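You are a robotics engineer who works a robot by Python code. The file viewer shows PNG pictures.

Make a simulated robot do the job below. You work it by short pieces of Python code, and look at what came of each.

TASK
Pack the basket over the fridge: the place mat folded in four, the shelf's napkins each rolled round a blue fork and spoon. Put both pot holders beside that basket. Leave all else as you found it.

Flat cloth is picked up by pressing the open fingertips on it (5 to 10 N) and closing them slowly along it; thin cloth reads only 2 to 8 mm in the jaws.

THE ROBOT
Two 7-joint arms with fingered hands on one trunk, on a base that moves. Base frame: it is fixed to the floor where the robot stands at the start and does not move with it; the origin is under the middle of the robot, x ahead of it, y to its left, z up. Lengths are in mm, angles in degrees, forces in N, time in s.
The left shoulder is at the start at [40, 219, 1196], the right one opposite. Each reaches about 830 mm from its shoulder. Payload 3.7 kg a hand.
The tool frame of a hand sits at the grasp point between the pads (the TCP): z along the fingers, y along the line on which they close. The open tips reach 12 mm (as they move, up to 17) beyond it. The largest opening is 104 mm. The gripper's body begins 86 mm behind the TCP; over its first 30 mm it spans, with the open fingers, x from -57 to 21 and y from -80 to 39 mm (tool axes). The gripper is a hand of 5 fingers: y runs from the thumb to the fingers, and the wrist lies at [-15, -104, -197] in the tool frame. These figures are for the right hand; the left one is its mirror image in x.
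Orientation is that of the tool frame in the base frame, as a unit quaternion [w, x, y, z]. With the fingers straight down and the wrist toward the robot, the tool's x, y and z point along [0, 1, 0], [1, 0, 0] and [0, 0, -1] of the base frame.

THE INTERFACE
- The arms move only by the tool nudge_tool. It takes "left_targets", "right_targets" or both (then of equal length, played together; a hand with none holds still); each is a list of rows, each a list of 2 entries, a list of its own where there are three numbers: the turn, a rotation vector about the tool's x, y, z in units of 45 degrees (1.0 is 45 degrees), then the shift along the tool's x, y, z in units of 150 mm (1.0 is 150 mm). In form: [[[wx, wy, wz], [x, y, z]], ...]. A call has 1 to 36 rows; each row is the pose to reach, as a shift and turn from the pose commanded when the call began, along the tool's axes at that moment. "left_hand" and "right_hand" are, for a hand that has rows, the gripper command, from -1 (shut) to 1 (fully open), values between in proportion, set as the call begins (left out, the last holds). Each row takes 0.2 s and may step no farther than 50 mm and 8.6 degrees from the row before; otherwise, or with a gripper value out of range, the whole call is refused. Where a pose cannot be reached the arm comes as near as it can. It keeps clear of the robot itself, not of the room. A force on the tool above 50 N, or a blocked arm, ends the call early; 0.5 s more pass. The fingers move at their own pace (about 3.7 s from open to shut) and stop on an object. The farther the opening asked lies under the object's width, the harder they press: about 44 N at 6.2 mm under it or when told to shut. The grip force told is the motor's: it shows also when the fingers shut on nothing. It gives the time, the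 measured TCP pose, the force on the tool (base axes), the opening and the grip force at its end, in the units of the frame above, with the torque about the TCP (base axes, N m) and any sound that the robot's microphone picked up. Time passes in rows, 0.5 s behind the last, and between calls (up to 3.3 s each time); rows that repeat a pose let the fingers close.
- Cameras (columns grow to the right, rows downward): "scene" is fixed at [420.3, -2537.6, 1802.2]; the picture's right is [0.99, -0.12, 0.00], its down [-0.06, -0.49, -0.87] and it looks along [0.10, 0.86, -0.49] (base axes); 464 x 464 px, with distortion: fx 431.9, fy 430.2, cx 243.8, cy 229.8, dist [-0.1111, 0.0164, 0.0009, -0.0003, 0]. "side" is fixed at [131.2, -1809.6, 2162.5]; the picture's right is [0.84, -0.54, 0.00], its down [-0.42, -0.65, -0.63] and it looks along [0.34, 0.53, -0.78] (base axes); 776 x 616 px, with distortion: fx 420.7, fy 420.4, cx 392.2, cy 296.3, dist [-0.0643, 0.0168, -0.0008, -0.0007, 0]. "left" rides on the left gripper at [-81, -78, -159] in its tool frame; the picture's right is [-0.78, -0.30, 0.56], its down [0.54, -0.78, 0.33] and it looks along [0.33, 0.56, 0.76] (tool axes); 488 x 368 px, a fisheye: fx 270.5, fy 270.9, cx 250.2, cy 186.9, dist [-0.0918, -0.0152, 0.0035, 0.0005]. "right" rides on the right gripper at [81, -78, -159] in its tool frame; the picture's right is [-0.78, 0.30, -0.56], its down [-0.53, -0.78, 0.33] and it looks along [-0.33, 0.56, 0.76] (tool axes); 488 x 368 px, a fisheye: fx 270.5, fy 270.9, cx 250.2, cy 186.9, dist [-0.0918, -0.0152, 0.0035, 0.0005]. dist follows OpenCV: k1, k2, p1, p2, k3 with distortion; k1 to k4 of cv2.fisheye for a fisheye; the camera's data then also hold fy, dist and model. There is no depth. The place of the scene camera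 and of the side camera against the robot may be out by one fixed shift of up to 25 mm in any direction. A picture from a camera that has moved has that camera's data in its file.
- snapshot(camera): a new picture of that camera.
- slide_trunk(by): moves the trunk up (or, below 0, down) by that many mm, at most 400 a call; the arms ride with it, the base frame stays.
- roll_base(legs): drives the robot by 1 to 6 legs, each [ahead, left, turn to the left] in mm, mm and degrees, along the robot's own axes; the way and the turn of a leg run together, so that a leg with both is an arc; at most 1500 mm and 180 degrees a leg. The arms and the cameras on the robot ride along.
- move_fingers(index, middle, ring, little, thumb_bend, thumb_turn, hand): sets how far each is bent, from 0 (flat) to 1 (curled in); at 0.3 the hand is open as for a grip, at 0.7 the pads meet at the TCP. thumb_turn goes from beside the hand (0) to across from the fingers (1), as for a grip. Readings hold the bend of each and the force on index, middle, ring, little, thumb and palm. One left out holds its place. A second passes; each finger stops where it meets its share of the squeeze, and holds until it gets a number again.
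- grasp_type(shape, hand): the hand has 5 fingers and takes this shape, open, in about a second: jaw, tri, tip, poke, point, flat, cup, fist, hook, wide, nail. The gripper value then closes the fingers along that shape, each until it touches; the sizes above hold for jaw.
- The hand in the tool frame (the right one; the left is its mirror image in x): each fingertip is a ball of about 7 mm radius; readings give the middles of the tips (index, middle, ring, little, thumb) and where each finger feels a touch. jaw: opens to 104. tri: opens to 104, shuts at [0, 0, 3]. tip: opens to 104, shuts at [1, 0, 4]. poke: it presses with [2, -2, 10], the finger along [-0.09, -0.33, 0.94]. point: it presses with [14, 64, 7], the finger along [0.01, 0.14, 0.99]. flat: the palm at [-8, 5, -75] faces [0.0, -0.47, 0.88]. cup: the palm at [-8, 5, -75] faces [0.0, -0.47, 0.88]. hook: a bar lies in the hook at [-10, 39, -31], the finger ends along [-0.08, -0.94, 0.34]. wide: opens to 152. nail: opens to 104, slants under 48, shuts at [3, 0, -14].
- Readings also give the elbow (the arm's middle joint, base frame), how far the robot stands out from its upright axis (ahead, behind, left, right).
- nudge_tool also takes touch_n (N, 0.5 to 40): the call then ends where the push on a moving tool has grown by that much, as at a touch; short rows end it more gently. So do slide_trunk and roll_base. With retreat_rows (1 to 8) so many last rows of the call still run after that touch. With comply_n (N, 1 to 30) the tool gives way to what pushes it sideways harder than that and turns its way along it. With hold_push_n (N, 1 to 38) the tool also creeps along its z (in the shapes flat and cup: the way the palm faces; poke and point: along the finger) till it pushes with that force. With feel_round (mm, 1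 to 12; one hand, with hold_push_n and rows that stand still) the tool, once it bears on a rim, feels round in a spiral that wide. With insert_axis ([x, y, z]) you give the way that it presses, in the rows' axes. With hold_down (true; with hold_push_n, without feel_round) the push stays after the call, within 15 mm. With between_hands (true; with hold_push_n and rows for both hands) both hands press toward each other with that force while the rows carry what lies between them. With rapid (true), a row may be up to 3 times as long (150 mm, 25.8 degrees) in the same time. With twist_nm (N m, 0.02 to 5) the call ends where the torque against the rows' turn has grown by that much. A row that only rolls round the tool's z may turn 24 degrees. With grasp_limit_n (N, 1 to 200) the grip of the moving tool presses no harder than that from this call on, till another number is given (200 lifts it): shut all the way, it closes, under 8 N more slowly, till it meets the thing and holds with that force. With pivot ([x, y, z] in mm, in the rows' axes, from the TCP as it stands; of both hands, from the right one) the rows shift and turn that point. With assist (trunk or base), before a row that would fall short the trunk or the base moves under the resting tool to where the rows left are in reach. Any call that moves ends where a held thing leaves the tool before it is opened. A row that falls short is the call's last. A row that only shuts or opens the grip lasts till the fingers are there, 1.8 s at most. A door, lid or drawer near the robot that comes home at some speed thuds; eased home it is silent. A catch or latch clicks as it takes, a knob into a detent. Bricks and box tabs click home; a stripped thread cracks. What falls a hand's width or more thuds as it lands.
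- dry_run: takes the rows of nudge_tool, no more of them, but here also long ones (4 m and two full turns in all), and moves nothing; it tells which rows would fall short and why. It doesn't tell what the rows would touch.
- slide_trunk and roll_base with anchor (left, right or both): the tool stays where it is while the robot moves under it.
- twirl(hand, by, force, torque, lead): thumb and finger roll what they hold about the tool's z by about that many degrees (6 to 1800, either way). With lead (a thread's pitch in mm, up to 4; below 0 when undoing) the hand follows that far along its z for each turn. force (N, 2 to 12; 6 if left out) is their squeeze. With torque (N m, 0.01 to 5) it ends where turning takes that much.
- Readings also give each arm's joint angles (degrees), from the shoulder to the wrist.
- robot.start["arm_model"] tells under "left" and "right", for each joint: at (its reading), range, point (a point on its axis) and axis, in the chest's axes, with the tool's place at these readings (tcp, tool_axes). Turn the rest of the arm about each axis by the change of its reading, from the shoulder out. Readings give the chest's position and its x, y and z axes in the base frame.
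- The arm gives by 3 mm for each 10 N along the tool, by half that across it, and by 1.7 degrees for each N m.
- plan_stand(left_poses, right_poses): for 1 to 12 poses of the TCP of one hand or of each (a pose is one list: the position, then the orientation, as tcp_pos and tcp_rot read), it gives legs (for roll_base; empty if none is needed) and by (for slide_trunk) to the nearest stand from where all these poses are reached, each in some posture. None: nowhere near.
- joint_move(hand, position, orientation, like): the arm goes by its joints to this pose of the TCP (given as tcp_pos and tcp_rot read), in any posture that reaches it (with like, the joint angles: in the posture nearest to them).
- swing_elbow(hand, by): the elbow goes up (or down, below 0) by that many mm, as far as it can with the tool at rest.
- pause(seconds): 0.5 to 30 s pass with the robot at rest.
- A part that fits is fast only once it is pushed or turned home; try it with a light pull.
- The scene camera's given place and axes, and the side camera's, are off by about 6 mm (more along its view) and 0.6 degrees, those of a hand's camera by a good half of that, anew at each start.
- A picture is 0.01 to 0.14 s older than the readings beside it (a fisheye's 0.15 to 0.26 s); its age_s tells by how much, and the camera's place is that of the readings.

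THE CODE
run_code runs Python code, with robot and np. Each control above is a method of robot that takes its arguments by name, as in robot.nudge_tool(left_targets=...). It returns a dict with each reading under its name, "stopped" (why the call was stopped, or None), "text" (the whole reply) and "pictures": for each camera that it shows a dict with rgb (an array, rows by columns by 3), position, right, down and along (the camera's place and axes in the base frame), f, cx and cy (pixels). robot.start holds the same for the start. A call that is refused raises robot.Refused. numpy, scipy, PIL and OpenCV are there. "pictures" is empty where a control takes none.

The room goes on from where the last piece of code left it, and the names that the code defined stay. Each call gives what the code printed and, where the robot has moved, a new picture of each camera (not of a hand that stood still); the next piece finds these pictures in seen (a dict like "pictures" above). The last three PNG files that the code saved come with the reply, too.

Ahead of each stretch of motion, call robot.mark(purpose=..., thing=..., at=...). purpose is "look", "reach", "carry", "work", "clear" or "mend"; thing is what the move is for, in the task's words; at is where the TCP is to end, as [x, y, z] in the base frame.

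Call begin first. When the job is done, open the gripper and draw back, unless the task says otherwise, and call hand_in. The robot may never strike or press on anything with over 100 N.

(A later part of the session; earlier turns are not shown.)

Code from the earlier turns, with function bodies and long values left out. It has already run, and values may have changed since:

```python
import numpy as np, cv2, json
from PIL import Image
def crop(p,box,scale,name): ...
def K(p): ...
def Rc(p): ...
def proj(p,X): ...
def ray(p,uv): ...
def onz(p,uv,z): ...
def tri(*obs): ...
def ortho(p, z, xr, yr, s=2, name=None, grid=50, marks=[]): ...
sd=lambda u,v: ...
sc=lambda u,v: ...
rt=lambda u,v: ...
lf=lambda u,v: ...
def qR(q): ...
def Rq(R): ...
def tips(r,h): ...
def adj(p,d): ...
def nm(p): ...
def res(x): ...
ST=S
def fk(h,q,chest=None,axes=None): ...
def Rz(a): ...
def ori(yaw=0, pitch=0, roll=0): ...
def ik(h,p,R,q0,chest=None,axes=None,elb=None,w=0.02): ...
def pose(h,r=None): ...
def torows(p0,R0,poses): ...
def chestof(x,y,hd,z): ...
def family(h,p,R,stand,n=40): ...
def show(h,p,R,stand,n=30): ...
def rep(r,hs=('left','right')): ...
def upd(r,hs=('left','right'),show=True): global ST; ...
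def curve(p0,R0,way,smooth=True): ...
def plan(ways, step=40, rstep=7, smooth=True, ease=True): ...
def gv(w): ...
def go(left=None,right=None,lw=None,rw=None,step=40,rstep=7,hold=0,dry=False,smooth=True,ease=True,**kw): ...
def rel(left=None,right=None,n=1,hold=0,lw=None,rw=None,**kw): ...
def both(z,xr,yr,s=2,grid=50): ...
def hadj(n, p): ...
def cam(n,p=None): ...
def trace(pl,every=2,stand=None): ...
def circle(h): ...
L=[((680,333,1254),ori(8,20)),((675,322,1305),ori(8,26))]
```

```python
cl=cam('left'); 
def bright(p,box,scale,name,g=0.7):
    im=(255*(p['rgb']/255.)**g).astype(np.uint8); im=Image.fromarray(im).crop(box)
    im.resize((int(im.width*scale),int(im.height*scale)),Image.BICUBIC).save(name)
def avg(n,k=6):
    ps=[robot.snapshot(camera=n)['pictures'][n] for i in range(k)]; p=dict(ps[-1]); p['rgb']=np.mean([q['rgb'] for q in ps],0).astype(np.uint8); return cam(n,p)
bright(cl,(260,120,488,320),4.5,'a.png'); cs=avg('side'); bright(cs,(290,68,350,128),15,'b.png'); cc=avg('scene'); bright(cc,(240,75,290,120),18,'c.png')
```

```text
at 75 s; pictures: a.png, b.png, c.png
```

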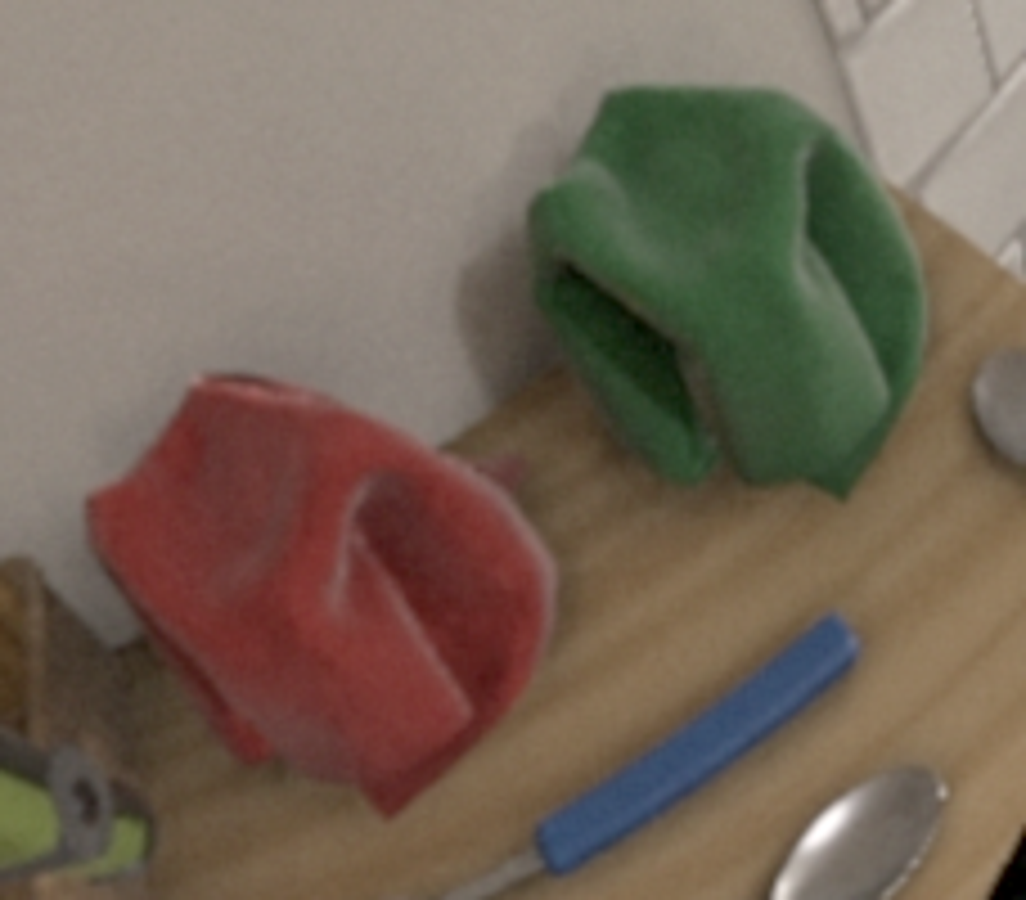

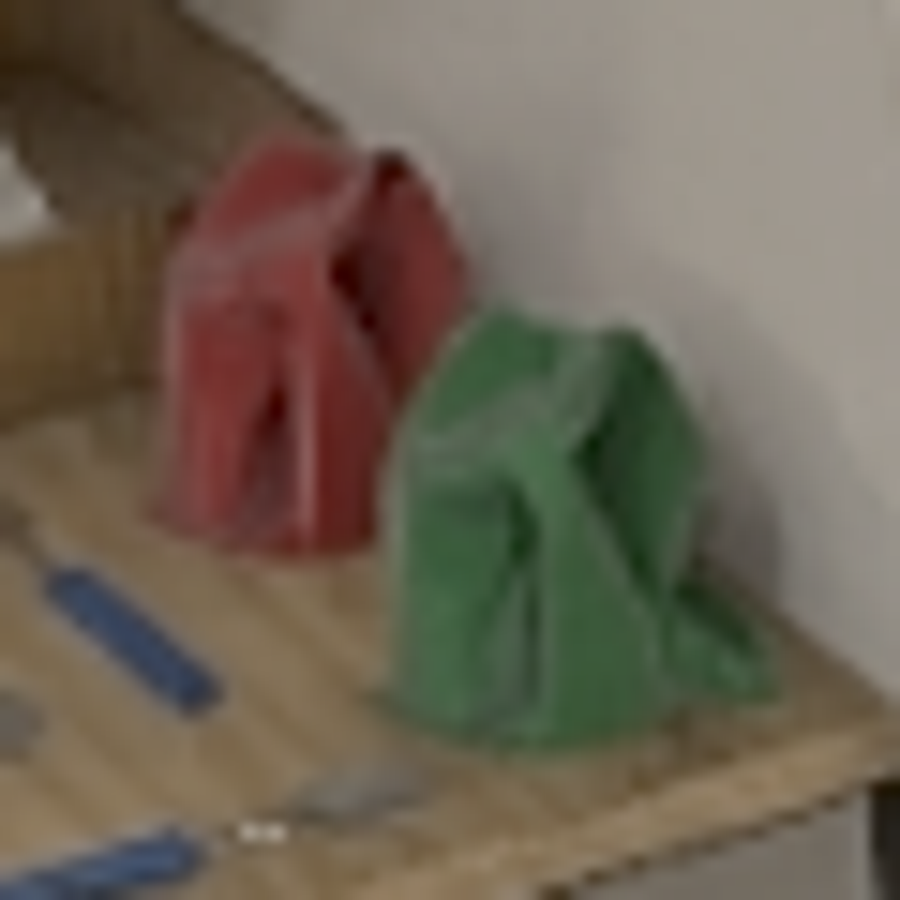

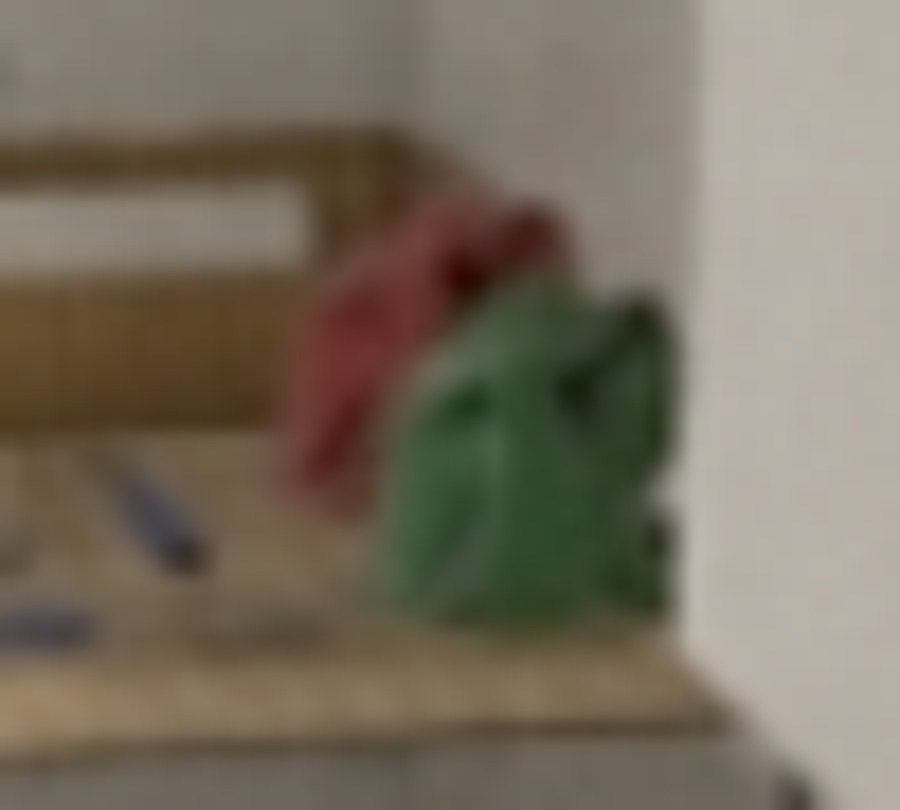

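```python
L=[((715,90,1310),ori(2,18)),((678,74,1245),ori(3,0))]
pl=go(left=L,dry=True); trace(pl)
robot.mark(purpose='reach',thing='blue fork and spoon',at=[678,74,1245])
r=go(left=L,lw=96)
c1=avg('left'); ortho(c1,1197,(590,830),(-130,190),3,'a.png',grid=20,marks=tips(ST,'left'))
```

```text
7 rows: every row is in reach
l [ 759.  110. 1355.] [ 92.  12. -23.  66.  18. -84.  16.] 0.0 E [ 418.  195. 1224.] W [ 566.  124. 1467.]
l [ 722.   93. 1318.] [ 91.  10. -24.  69.  20. -98.  19.] 0.0 E [ 419.  187. 1220.] W [ 554.  103. 1467.]
l [ 694.   81. 1278.] [  90.    9.  -24.   69.   22. -108.   21.] 0.0 E [ 421.  178. 1214.] W [ 560.   90. 1457.]
l [ 678.   74. 1245.] [  89.    9.  -26.   67.   26. -113.   23.] 0.0 E [ 421.  177. 1209.] W [ 573.   84. 1442.]
t 76.7 stopped: None
  left [ 677.9   74.2 1244.2] ypr [ 2.8 -0.1  0.2] F [-0.2, -0.2, 0.3] w 94.6 g 0.0 ff [0.0, 0.0, 0.0, 0.0, 0.0, 0.0] 
      q [  91.   13.  -34.   68.   35. -111.   28.] elb [416.0, 198.0, 1221.1]
  base [60.6, -81.8, -0.1] chest z 1196.4 ["left joints allow a turn about the tool's z of: [70.0, -70.0]"]
at 77 s; pictures: scene, left, side, a.png
```

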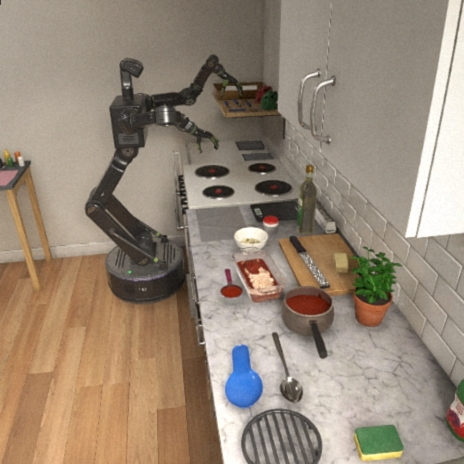

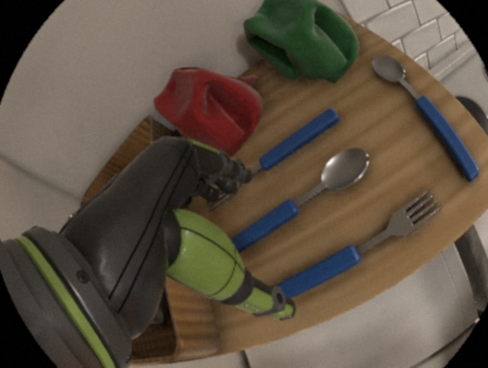

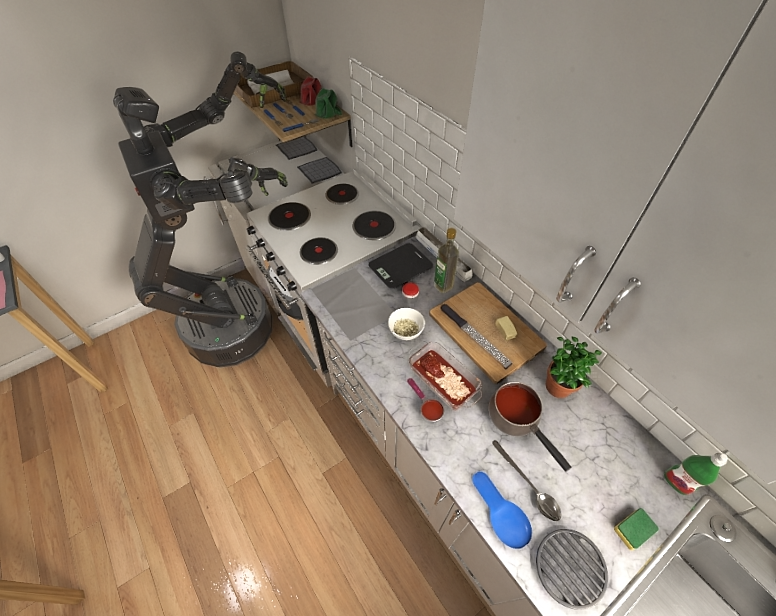

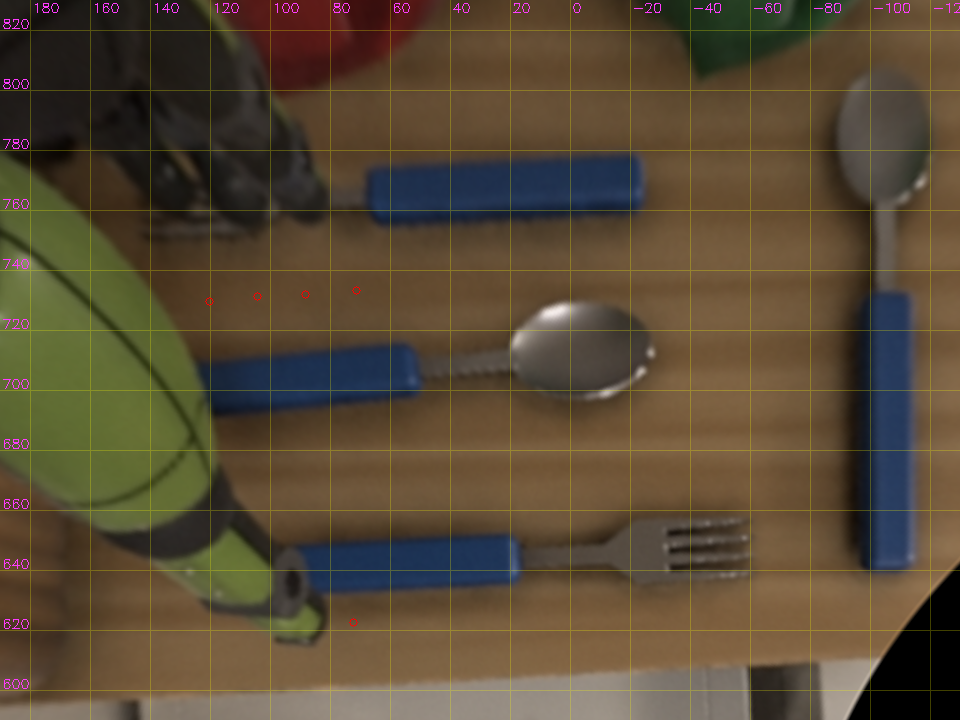

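```python
robot.mark(purpose='reach',thing='blue fork and spoon',at=[675,74,1198])
r=go(left=[((675,74,1215),ori(3,0))],ease=False,step=20)
r=rel(left=(0,0,-28),n=6,touch_n=2)
zs=ST['left_tcp_pos'][2]; print('touch z',zs)
bright(cam('left'),(150,100,488,368),3,'a.png')
```

```text
t 77.6 stopped: None
  left [ 675.7   74.4 1215.3] ypr [ 3.2 -0.1 -0.2] F [-0.7, -0.4, 0.4] w 94.6 g 0.0 ff [0.1, 0.0, 0.1, 0.0, 0.1, 0.0] 
      q [  86.   14.  -33.   73.   34. -111.   30.] elb [416.0, 205.9, 1193.9]
  base [60.6, -81.8, -0.1] chest z 1196.4 ["left joints allow a turn about the tool's z of: [80.0, -80.0]"]
t 79.0 stopped: stopped in row 5 (left hand): the force on the tool changed by as much as was asked; the commanded pose now lies on the row's line, as far along as the tool got
  left [ 675.8   74.8 1203.6] ypr [ 3.2 -0.  -0.2] F [-0.2, 0.0, 0.7] w 94.6 g 0.1 ff [0.1, 0.2, 0.0, 0.1, 0.0, 0.1] 
      q [  84.   15.  -33.   75.   34. -110.   30.] elb [415.0, 209.2, 1184.0]
  base [60.6, -81.8, -0.1] chest z 1196.4 ["left joints allow a turn about the tool's z of: [80.0, -80.0]", "stopped in row 5 (left hand): the force on the tool changed by as much as was asked; the commanded pose now lies on the row's line, as far along as the tool got"]
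touch z 1203.6
at 79 s; pictures: scene, left, side, a.png
```

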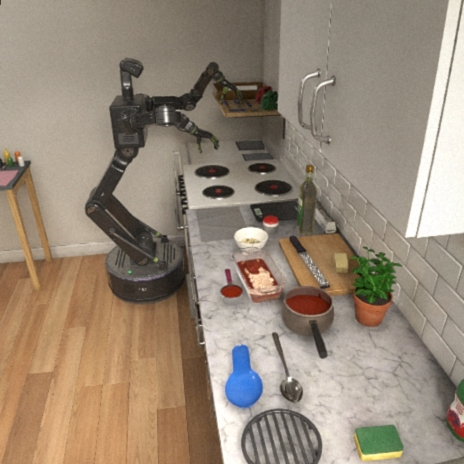

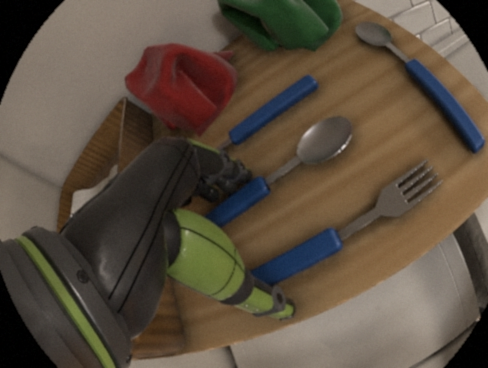

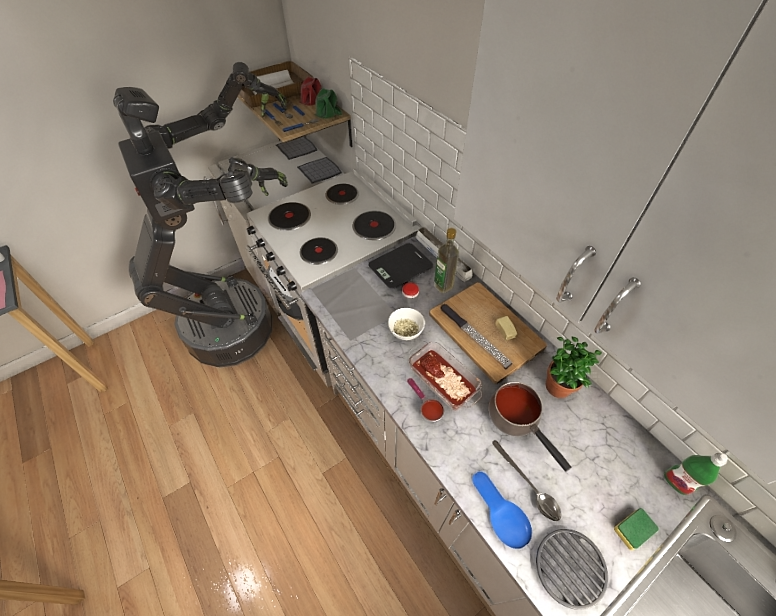

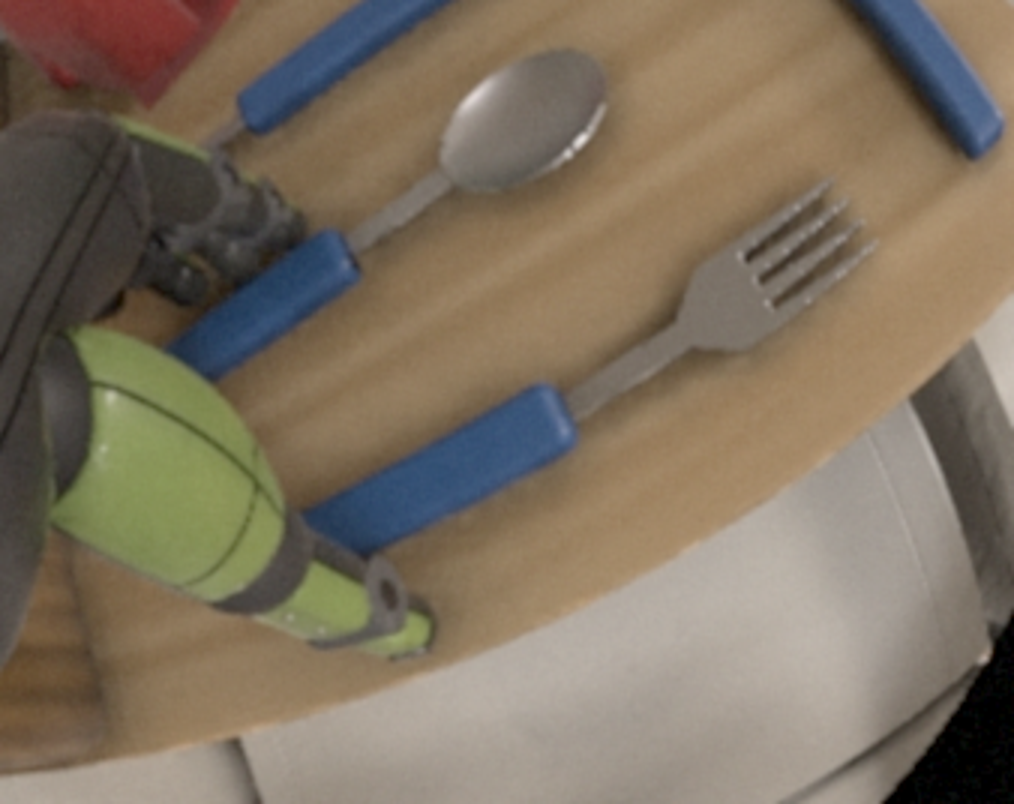

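```python
r=rel(left=(0,0,0.3),hold=8,lw=0,grasp_limit_n=15)
print(ST['left_fingertips']); bright(cam('left'),(150,100,488,368),3,'a.png')
```

```text
t 85.8 stopped: None
  left [ 675.7   74.1 1204. ] ypr [ 3.2 -0.1 -0.1] F [-0.3, -0.1, 1.7] w 28.1 g 14.8 ff [7.7, 4.6, 2.2, 0.0, 14.4, 0.1] 
      q [  85.   15.  -33.   75.   34. -110.   30.] elb [415.1, 208.0, 1184.8]
  base [60.6, -81.8, -0.1] chest z 1196.4 ["left joints allow a turn about the tool's z of: [80.0, -80.0]"]
[[-6.0, 20.3, 4.2], [11.2, 19.7, 2.8], [26.2, 19.6, -0.2], [42.5, 16.4, -12.5], [-1.1, -24.0, 3.5]]
at 86 s; pictures: scene, left, side, a.png
```

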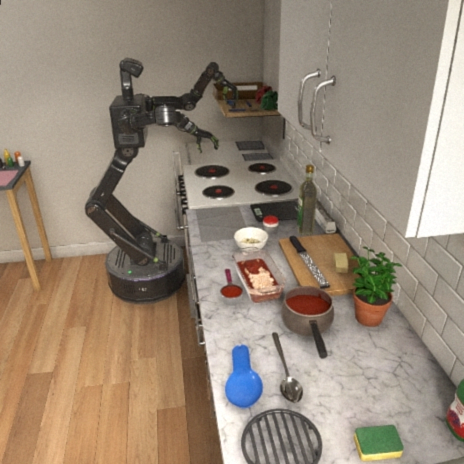

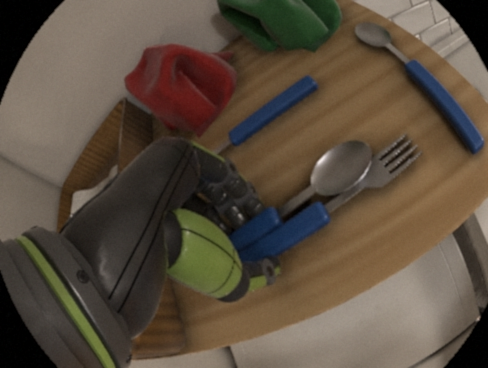

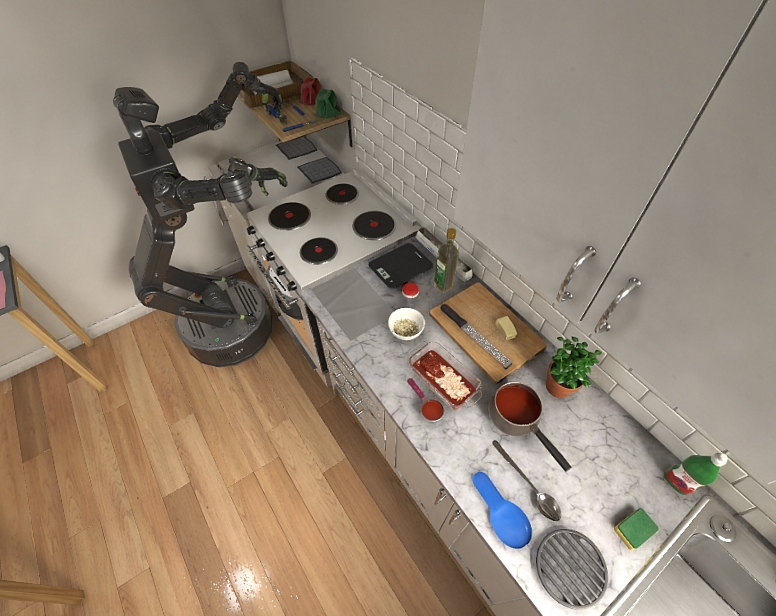

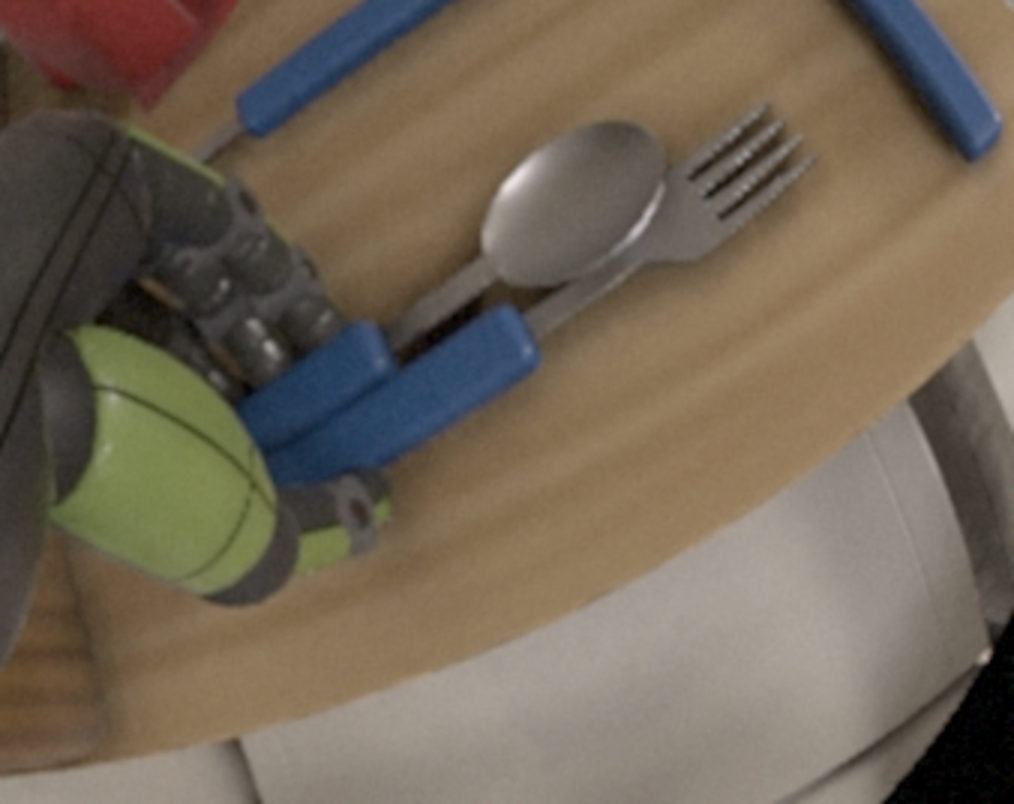

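```python
robot.mark(purpose='carry',thing='blue fork and spoon',at=[435,135,866])
r=go(left=[((670,74,1226),ori(3,3))],step=8,ease=False)
bright(cam('left'),(150,100,488,368),3,'a.png'); print(ST['left_moment'])
L=[((590,85,1240),ori(3,25)),((490,110,1190),ori(3,38)),((450,130,1030),ori(3,22)),((440,135,900),ori(3,2))]
pl=go(left=L,dry=True,step=28); trace(pl,3)
```

```text
t 87.0 stopped: None
  left [ 669.9   74.3 1226.2] ypr [ 3.2  3.  -0. ] F [-0.4, -0.2, -0.2] w 28.0 g 15.3 ff [7.6, 4.5, 2.2, 0.0, 14.3, 0.0] 
      q [  86.   15.  -33.   78.   33. -111.   31.] elb [415.0, 209.8, 1191.9]
  base [60.6, -81.8, -0.1] chest z 1196.4 ["left joints allow a turn about the tool's z of: [90.0, -80.0]"]
[0.03, -0.02, 0.0]
19 rows: left hand would fall short: row 8, 9, 10, 11, 12, 13, 14, 15, 16, 17, 18, 19 (row 8: joint 4 at its end (1 is at the shoulder); short by 25.0 mm and 2.0 degrees; another posture of the arm reaches the last pose; with assist the robot looks for a place from which the rows are in reach)
left fingertips at the last pose, as now bent (base frame): [[461.0, 130.0, 896.0], [460.0, 147.0, 897.0], [458.0, 163.0, 900.0], [454.0, 179.0, 912.0], [417.0, 134.0, 895.0]]
l [ 657.   76. 1231.] [  84.   17.  -32.   84.   33. -112.   33.] 0.0 E [ 413.  218. 1182.] W [ 530.   84. 1415.]
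l [ 580.   87. 1239.] [  76.   28.  -33.  119.   31. -113.   45.] 0.0 E [ 386.  279. 1145.] W [ 399.   92. 1370.]
l [ 506.  105. 1206.] [  72.   42.  -37.  142.   34. -113.   59.] 3.8 E [ 343.  342. 1137.] W [ 311.  109. 1313.]
l [ 468.  120. 1135.] [  67.   47.  -38.  142.   43. -113.   62.] 40.6 E [ 321.  361. 1124.] W [ 323.  120. 1291.]
l [ 453.  128. 1053.] [  42.   40.  -25.  142.   33. -113.   50.] 48.7 E [ 284.  337. 1025.] W [ 341.  133. 1228.]
l [444. 133. 970.] [  15.   23.  -10.  142.   14. -109.   26.] 28.7 E [200. 257. 918.] W [ 339.  143. 1150.]
l [440. 135. 900.] [   2.   21.   -9.  140.    9. -100.   24.] 0.0 E [133. 249. 900.] W [ 328.  144. 1094.]
at 87 s; pictures: scene, left, side, a.png
```

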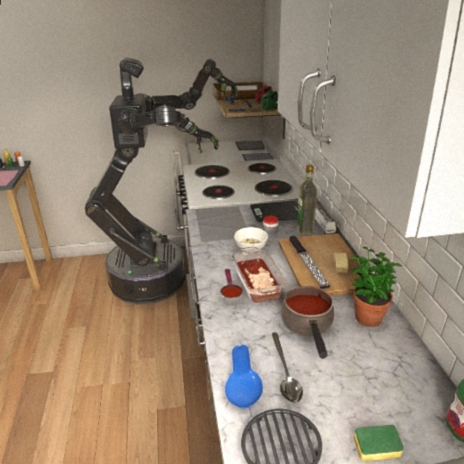

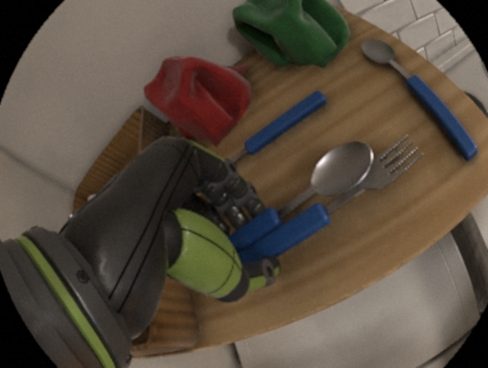

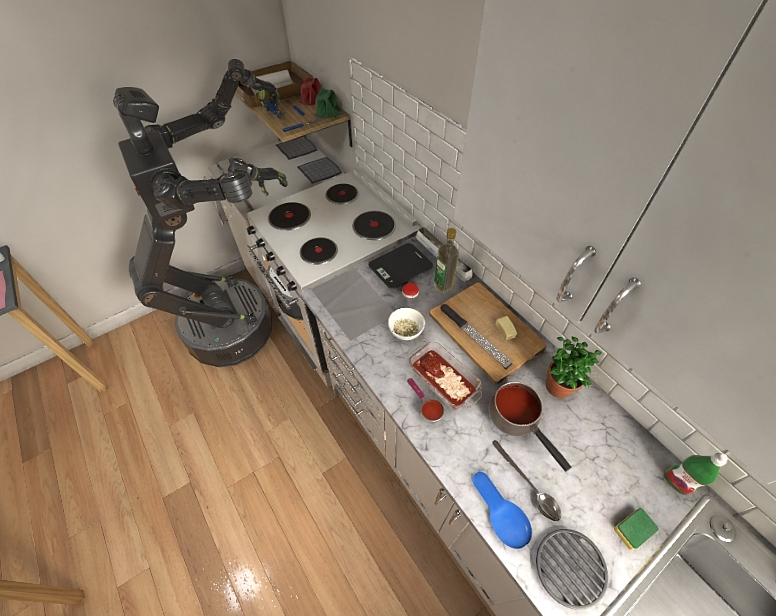

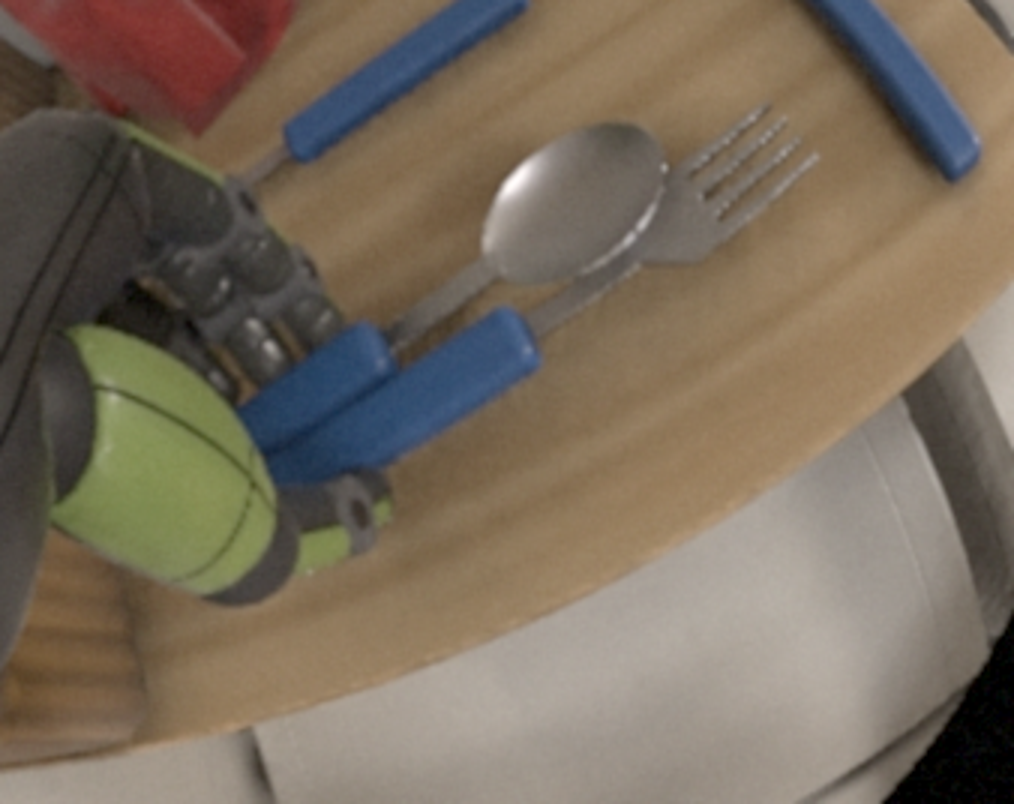

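```python
r=upd(robot.roll_base(legs=[[-45,0,0]]),('left',))
L=[((560,80,1215),ori(3,22)),((535,95,1120),ori(3,25)),((490,120,990),ori(3,15)),((442,135,895),ori(3,1))]
pl=go(left=L,dry=True,step=28); trace(pl,2)
```

```text
t 91.5 stopped: None
  left [ 625.8   74.4 1225.1] ypr [3.2 2.8 0. ] F [-0.4, -0.2, -0.4] w 27.4 g 15.5 ff [7.4, 4.7, 2.5, 0.0, 14.9, 0.0] 
      q [  86.   15.  -33.   77.   33. -111.   31.] elb [370.0, 209.9, 1192.0]
  base [22.3, -80.3, 0.1] chest z 1196.5 []
17 rows: every row is in reach
l [ 612.   75. 1225.] [  84.   17.  -33.   84.   33. -112.   33.] 0.0 E [ 369.  218. 1179.] W [ 488.   83. 1410.]
l [ 566.   79. 1218.] [  75.   23.  -32.  109.   29. -113.   40.] 0.0 E [ 351.  254. 1135.] W [ 403.   85. 1370.]
l [ 546.   87. 1177.] [  65.   28.  -32.  121.   26. -109.   43.] 0.0 E [ 328.  278. 1094.] W [ 371.   92. 1317.]
l [ 537.   94. 1126.] [  55.   32.  -33.  128.   21. -104.   46.] 0.0 E [ 296.  299. 1055.] W [ 358.  100. 1261.]
l [ 521.  103. 1075.] [  47.   36.  -33.  131.   21. -101.   48.] 0.0 E [ 265.  316. 1030.] W [ 351.  110. 1220.]
l [ 504.  113. 1026.] [ 39.  40. -33. 132.  20. -97.  49.] 0.0 E [ 232.  332. 1012.] W [ 344.  120. 1182.]
l [484. 122. 977.] [ 31.  43. -33. 133.  20. -93.  51.] 0.0 E [ 201.  346. 1001.] W [ 337.  130. 1145.]
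l [461. 130. 930.] [ 26.  45. -33. 132.  22. -91.  51.] 0.0 E [177. 355. 995.] W [ 336.  138. 1115.]
l [442. 135. 895.] [ 22.  46. -33. 131.  24. -89.  52.] 0.0 E [160. 360. 992.] W [ 333.  144. 1090.]
at 92 s; pictures: scene, right, left, side
```

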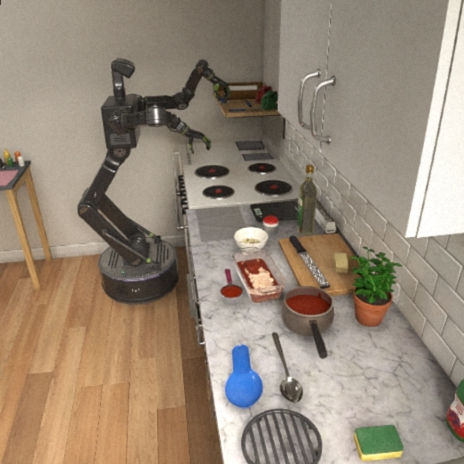

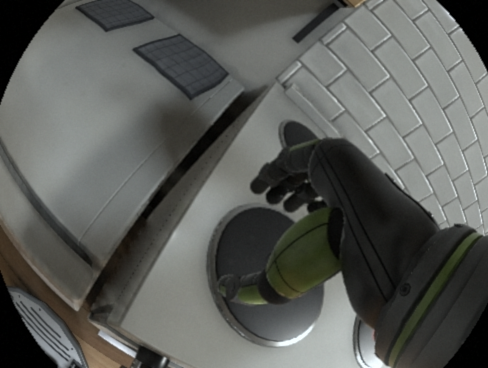

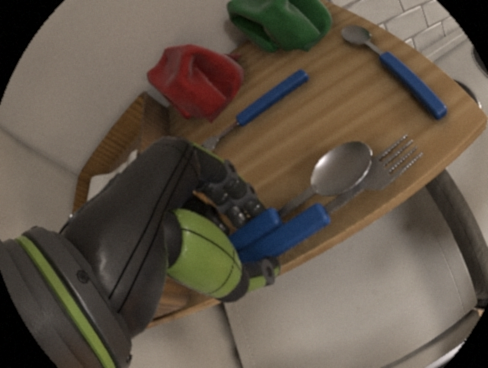

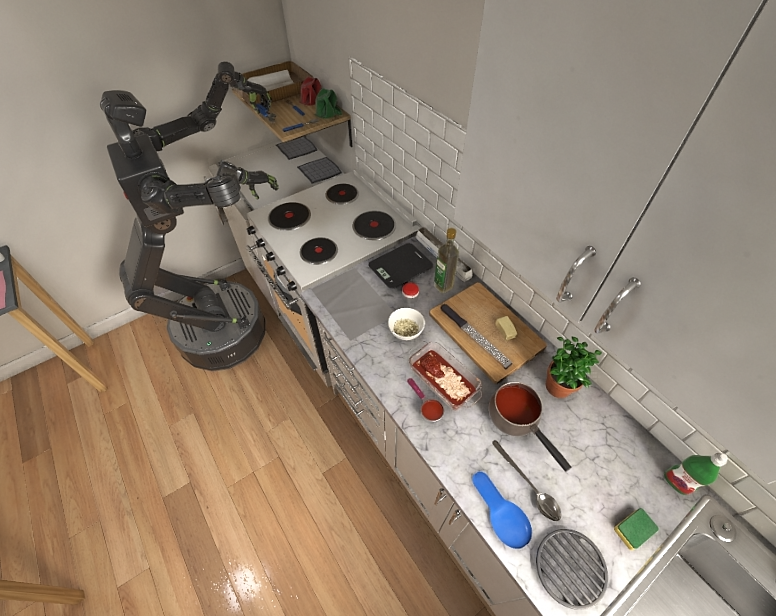

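```python
r=go(left=[((565,80,1215),ori(3,22)),((540,90,1120),ori(3,25)),((530,95,1070),ori(3,22))],step=28)
circle('left')
```

```text
t 96.8 stopped: None
  left [ 529.5   94.5 1071.4] ypr [ 2.9 22.1  0. ] F [-0.4, -0.5, -0.3] w 26.3 g 15.3 ff [7.3, 4.7, 2.0, 0.0, 14.0, 0.1] 
      q [ 56.  42. -45. 129.  24. -96.  58.] elb [271.1, 341.1, 1069.9]
  base [22.3, -80.4, 0.1] chest z 1196.0 ["left joints allow a turn about the tool's z of: [240.0, -30.0]"]
-60 [249. 108. 943.] [  33.   -5.   -6.  129.  -10. -103.    2.]
-50 [255. 154. 946.] [  34.    3.  -11.  129.   -4. -105.   11.]
-40 [260. 199. 957.] [  36.   12.  -16.  129.    2. -105.   21.]
-30 [264. 241. 975.] [  39.   20.  -22.  129.    8. -104.   31.]
-20 [ 267.  279. 1001.] [  43.   28.  -28.  129.   14. -102.   40.]
-10 [ 270.  313. 1033.] [ 49.  35. -36. 129.  19. -99.  49.]
0 [ 271.  340. 1070.] [ 56.  42. -45. 129.  24. -96.  58.]
10 [ 271.  361. 1112.] [ 65.  47. -57. 129.  28. -92.  66.]
20 [ 269.  374. 1156.] [ 77.  51. -71. 129.  32. -87.  74.]
30 [ 267.  380. 1202.] [ 91.  53. -87. 129.  35. -82.  82.]
40 [ 264.  377. 1248.] [ 106.   52. -103.  129.   37.  -77.   90.]
50 [ 259.  367. 1293.] [ 118.   49. -118.  129.   38.  -71.   98.]
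60 [ 254.  348. 1336.] [ 129.   44. -131.  129.   39.  -65.  105.]
at 97 s; pictures: scene, left, side
```

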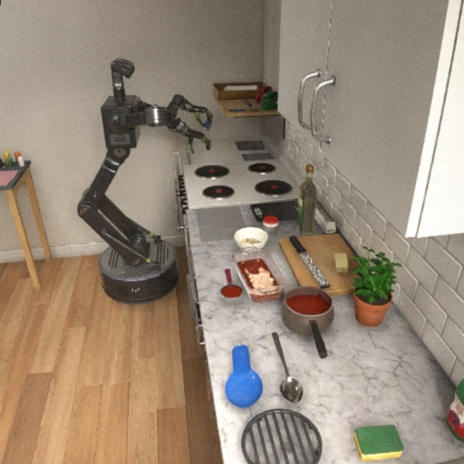

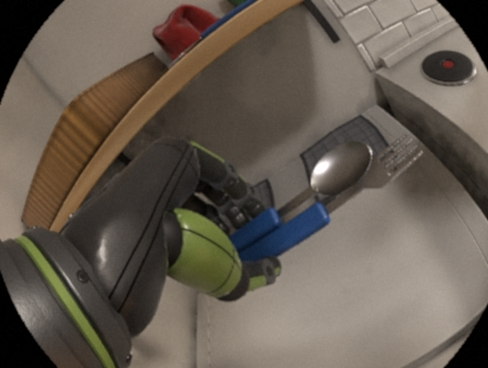

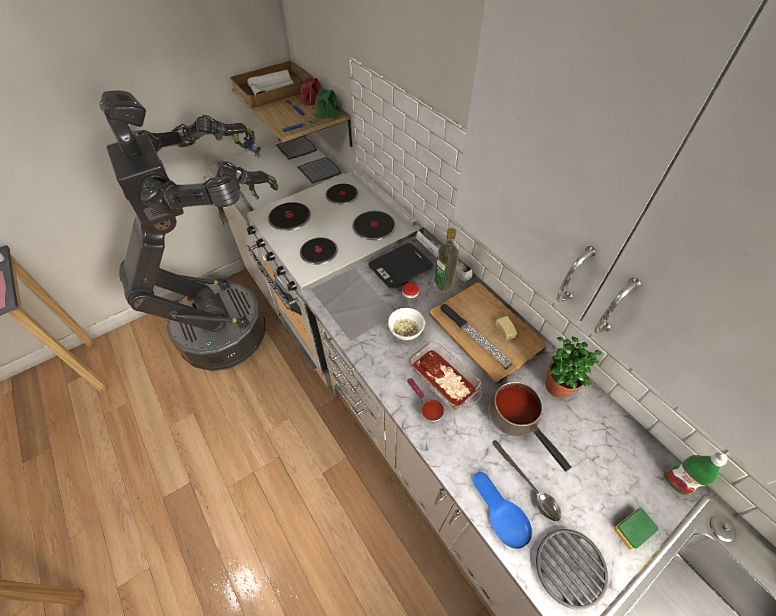

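```python
r=upd(robot.swing_elbow(hand='left',by=-115),('left',))
r=go(left=[((490,120,960),ori(3,13)),((457,135,874),ori(3,0))],step=32)
r=rel(left=(0,0,-16),n=4,touch_n=2)
```

```text
t 100.3 stopped: None
  left [ 529.5   94.8 1071.1] ypr [ 3.  21.9  0. ] F [-0.6, -0.4, -0.5] w 26.0 g 14.6 ff [7.5, 4.5, 2.5, 0.0, 14.8, 0.1] 
      q [  36.   13.  -16.  129.    3. -104.   22.] elb [260.1, 206.1, 958.9]
  base [22.3, -80.4, 0.1] chest z 1196.8 []
t 102.5 stopped: None
  left [457.6 134.2 873.7] ypr [ 2.9  0.1 -0.2] F [-0.4, -0.2, -0.1] w 26.0 g 14.8 ff [7.6, 4.5, 2.1, 0.0, 14.4, 0.1] 
      q [ 10.  19. -11. 125.  10. -94.  22.] elb [128.8, 240.0, 904.0]
  base [22.3, -80.4, 0.1] chest z 1196.8 ["left joints allow a turn about the tool's z of: [230.0, -60.0]"]
t 104.1 stopped: stopped in row 4 (left hand): the force on the tool changed by as much as was asked; the commanded pose now lies on the row's line, as far along as the tool got
  left [458.  134.2 860.9] ypr [ 2.9  0.2 -0.2] F [-0.4, -0.3, 1.1] w 25.9 g 15.3 ff [7.8, 4.7, 2.4, 0.0, 14.6, 0.1] 
      q [  8.  19. -11. 124.   9. -92.  22.] elb [120.9, 239.0, 902.1]
  base [22.3, -80.4, 0.1] chest z 1196.8 ["left joints allow a turn about the tool's z of: [230.0, -70.0]", "stopped in row 4 (left hand): the force on the tool changed by as much as was asked; the commanded pose now lies on the row's line, as far along as the tool got"]
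at 104 s; pictures: scene, left, side
```

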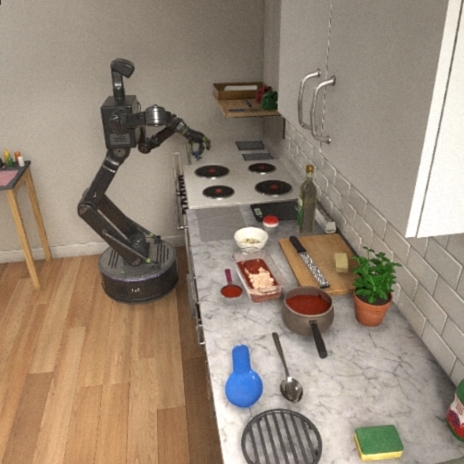

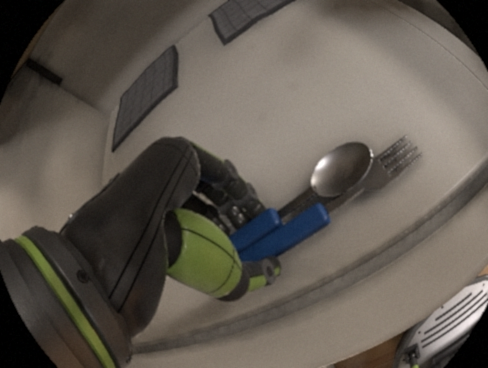

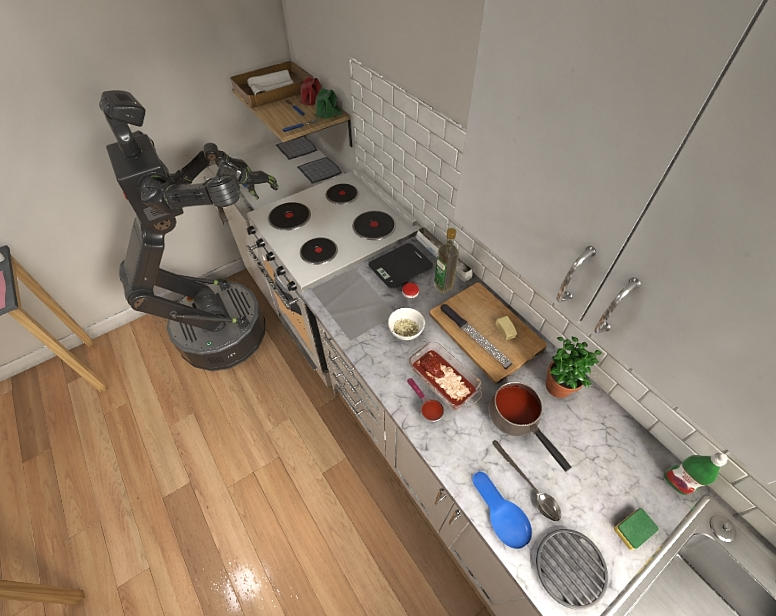

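```python
robot.mark(purpose='clear',thing='blue fork and spoon',at=[465,130,940])
r=rel(left=(0,0,0.5),hold=1,lw=50)
r=go(left=[((462,133,890),ori(3,2)),((478,128,950),ori(3,12))],step=30)
ortho(avg('left',3),857,(380,560),(-20,240),3.5,'a.png',grid=20)
f=lambda p,box,s:(lambda u,v:(p,(box[0]+(u+.5)/s-.5,box[1]+(v+.5)/s-.5)))
A=f(cl,(260,120),4.5);B=f(cs,(290,68),15);Cc=f(cc,(240,75),18)
print('top1',tri(A(88,500),B(290,135),Cc(455,185)));print('top2',tri(A(197,378),B(385,152),Cc(535,205)))
print('front shoulder',tri(A(335,610),B(195,290)),'gap top',tri(A(385,480),B(270,300)))
print('g top1',tri(A(545,200),B(505,310),Cc(540,285)));print('g top2',tri(A(610,92),B(625,335),Cc(645,295)))
```

```text
t 105.9 stopped: None
  left [457.9 134.1 860.6] ypr [ 2.9  0.2 -0.2] F [-0.4, -0.3, 0.5] w 50.3 g 0.0 ff [0.1, 0.1, 0.1, 0.0, 0.0, 0.0] 
      q [  8.  19. -11. 124.   9. -92.  22.] elb [120.9, 239.0, 902.1]
  base [22.3, -80.4, 0.1] chest z 1196.8 ["left joints allow a turn about the tool's z of: [230.0, -70.0]"]
t 107.3 stopped: None
  left [478.2 128.2 949.9] ypr [ 3.3 11.9  0.1] F [-0.2, -0.2, 0.0] w 50.3 g 0.1 ff [0.1, 0.1, 0.1, 0.1, 0.0, 0.0] 
      q [ 15.  19. -11. 133.   6. -96.  23.] elb [156.1, 237.0, 911.0]
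  base [22.3, -80.4, 0.1] chest z 1196.8 ["left joints allow a turn about the tool's z of: [240.0, -60.0]"]
top1 (array([ 897.3,  147.9, 1280.5]), [1.6, 4.6, 3.5])
top2 (array([ 915.6,  106.6, 1284. ]), [2.0, 1.0, 1.4])
front shoulder (array([ 838.5,   95.5, 1257.1]), [5.3, 5.3]) gap top (array([ 856.1,   69.8, 1264.5]), [0.1, 0.1])
g top1 (array([ 899. ,   -6.2, 1279.8]), [1.8, 2.7, 3.4])
g top2 (array([ 923.5,  -44.2, 1282.3]), [1.5, 1.9, 0.9])
at 107 s; pictures: scene, left, side, a.png
```

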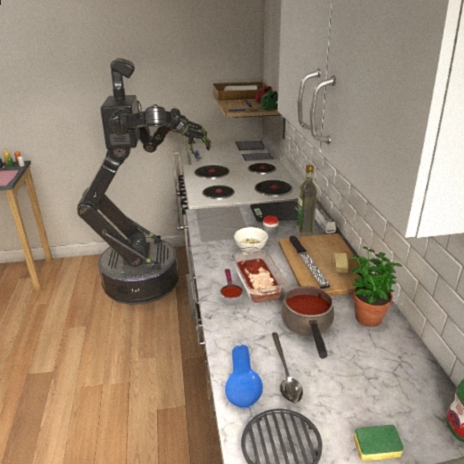

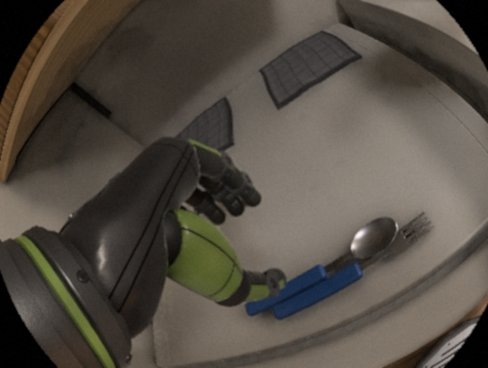

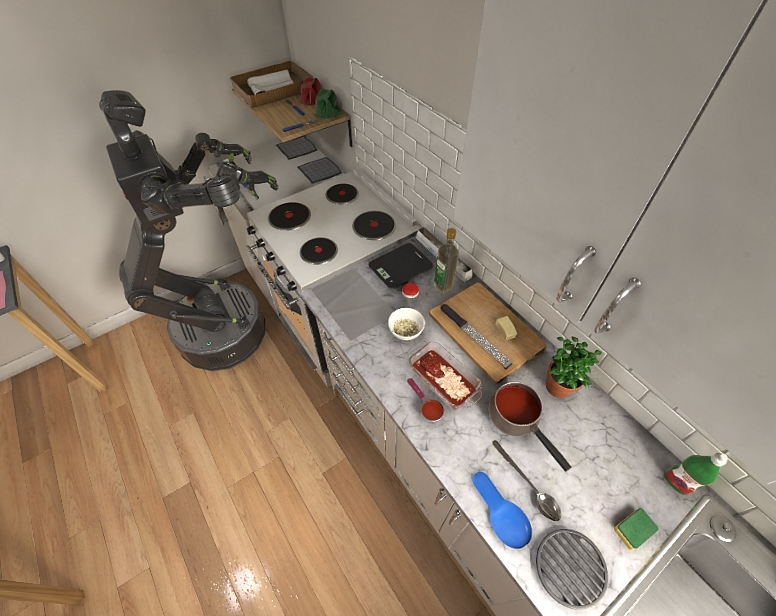

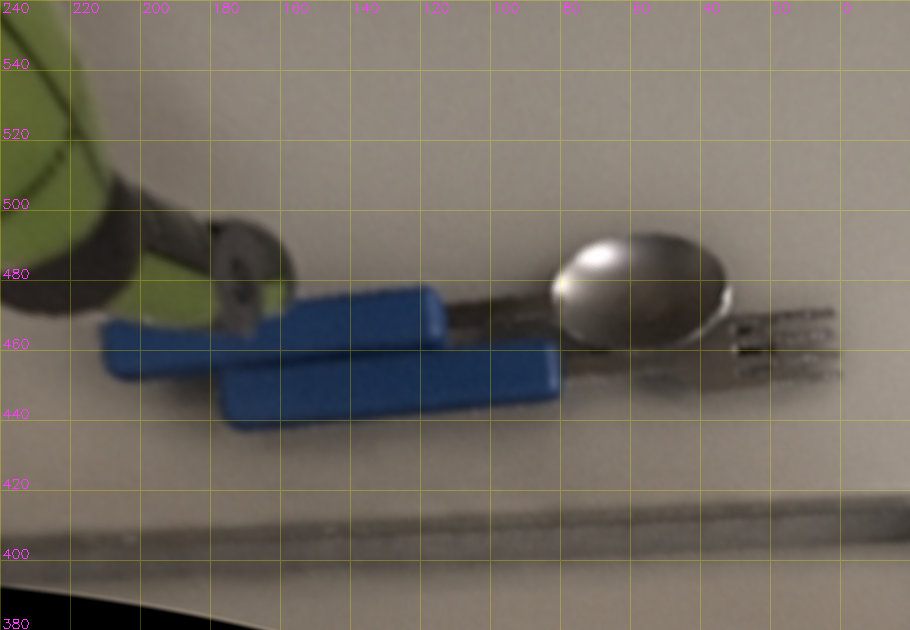

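```python
L=[((535,110,1100),ori(3,28)),((560,100,1250),ori(3,45)),((700,100,1310),ori(3,52)),((805,100,1295),ori(3,53))]
pl=go(left=L,dry=True); trace(pl,2)
robot.mark(purpose='reach',thing='red napkin',at=[864,100,1258])
r=go(left=L,lw=100,grasp_limit_n=200)
bright(cam('left'),(150,100,488,368),3,'a.png'); print(tips(ST,'left'))
```

```text
16 rows: every row is in reach
l [487. 126. 967.] [ 18.  18. -12. 132.   6. -96.  23.] 0.0 E [170. 234. 915.] W [ 337.  132. 1134.]
l [ 516.  116. 1038.] [ 28.  16. -13. 131.   5. -99.  22.] 0.0 E [221. 224. 938.] W [ 346.  122. 1183.]
l [ 537.  109. 1111.] [  39.   15.  -14.  130.    4. -101.   21.] 0.0 E [267. 215. 969.] W [ 349.  114. 1232.]
l [ 547.  103. 1188.] [  49.   13.  -15.  129.    3. -102.   20.] 0.0 E [ 306.  206. 1009.] W [ 344.  107. 1282.]
l [ 568.  100. 1260.] [ 57.  12. -15. 124.   1. -98.  20.] 0.0 E [ 332.  201. 1047.] W [ 353.  104. 1323.]
l [ 635.  100. 1297.] [ 64.  11. -16. 109.   1. -85.  19.] 0.0 E [ 348.  194. 1076.] W [ 417.  104. 1347.]
l [ 710.  100. 1310.] [ 68.   9. -17.  91.  -0. -69.  19.] 0.0 E [ 358.  184. 1099.] W [ 490.  104. 1349.]
l [ 787.  100. 1301.] [ 74.   7. -18.  69.  -2. -53.  20.] 0.0 E [ 368.  169. 1129.] W [ 566.  103. 1337.]
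l [ 805.  100. 1295.] [ 76.   6. -18.  62.  -2. -48.  20.] 0.0 E [ 371.  164. 1138.] W [ 584.  103. 1330.]
t 111.1 stopped: None
  left [ 803.6   98.9 1295.5] ypr [ 2.3 52.9  0.5] F [-0.6, -0.1, 0.1] w 95.5 g 0.1 ff [0.1, 0.0, 0.0, 0.1, 0.0, 0.1] 
      q [ 78.  12. -28.  64.   2. -49.  28.] elb [369.1, 193.1, 1148.0]
  base [22.3, -80.4, 0.1] chest z 1196.4 ["left joints allow a turn about the tool's z of: [70.0, -70.0]"]
[[ 840.7   94.4 1339.3]
 [ 841.1  111.3 1338.8]
 [ 836.4  128.1 1341.2]
 [ 819.1  141.5 1347.4]
 [ 769.3   97.7 1248.2]]
at 111 s; pictures: scene, left, side, a.png
```

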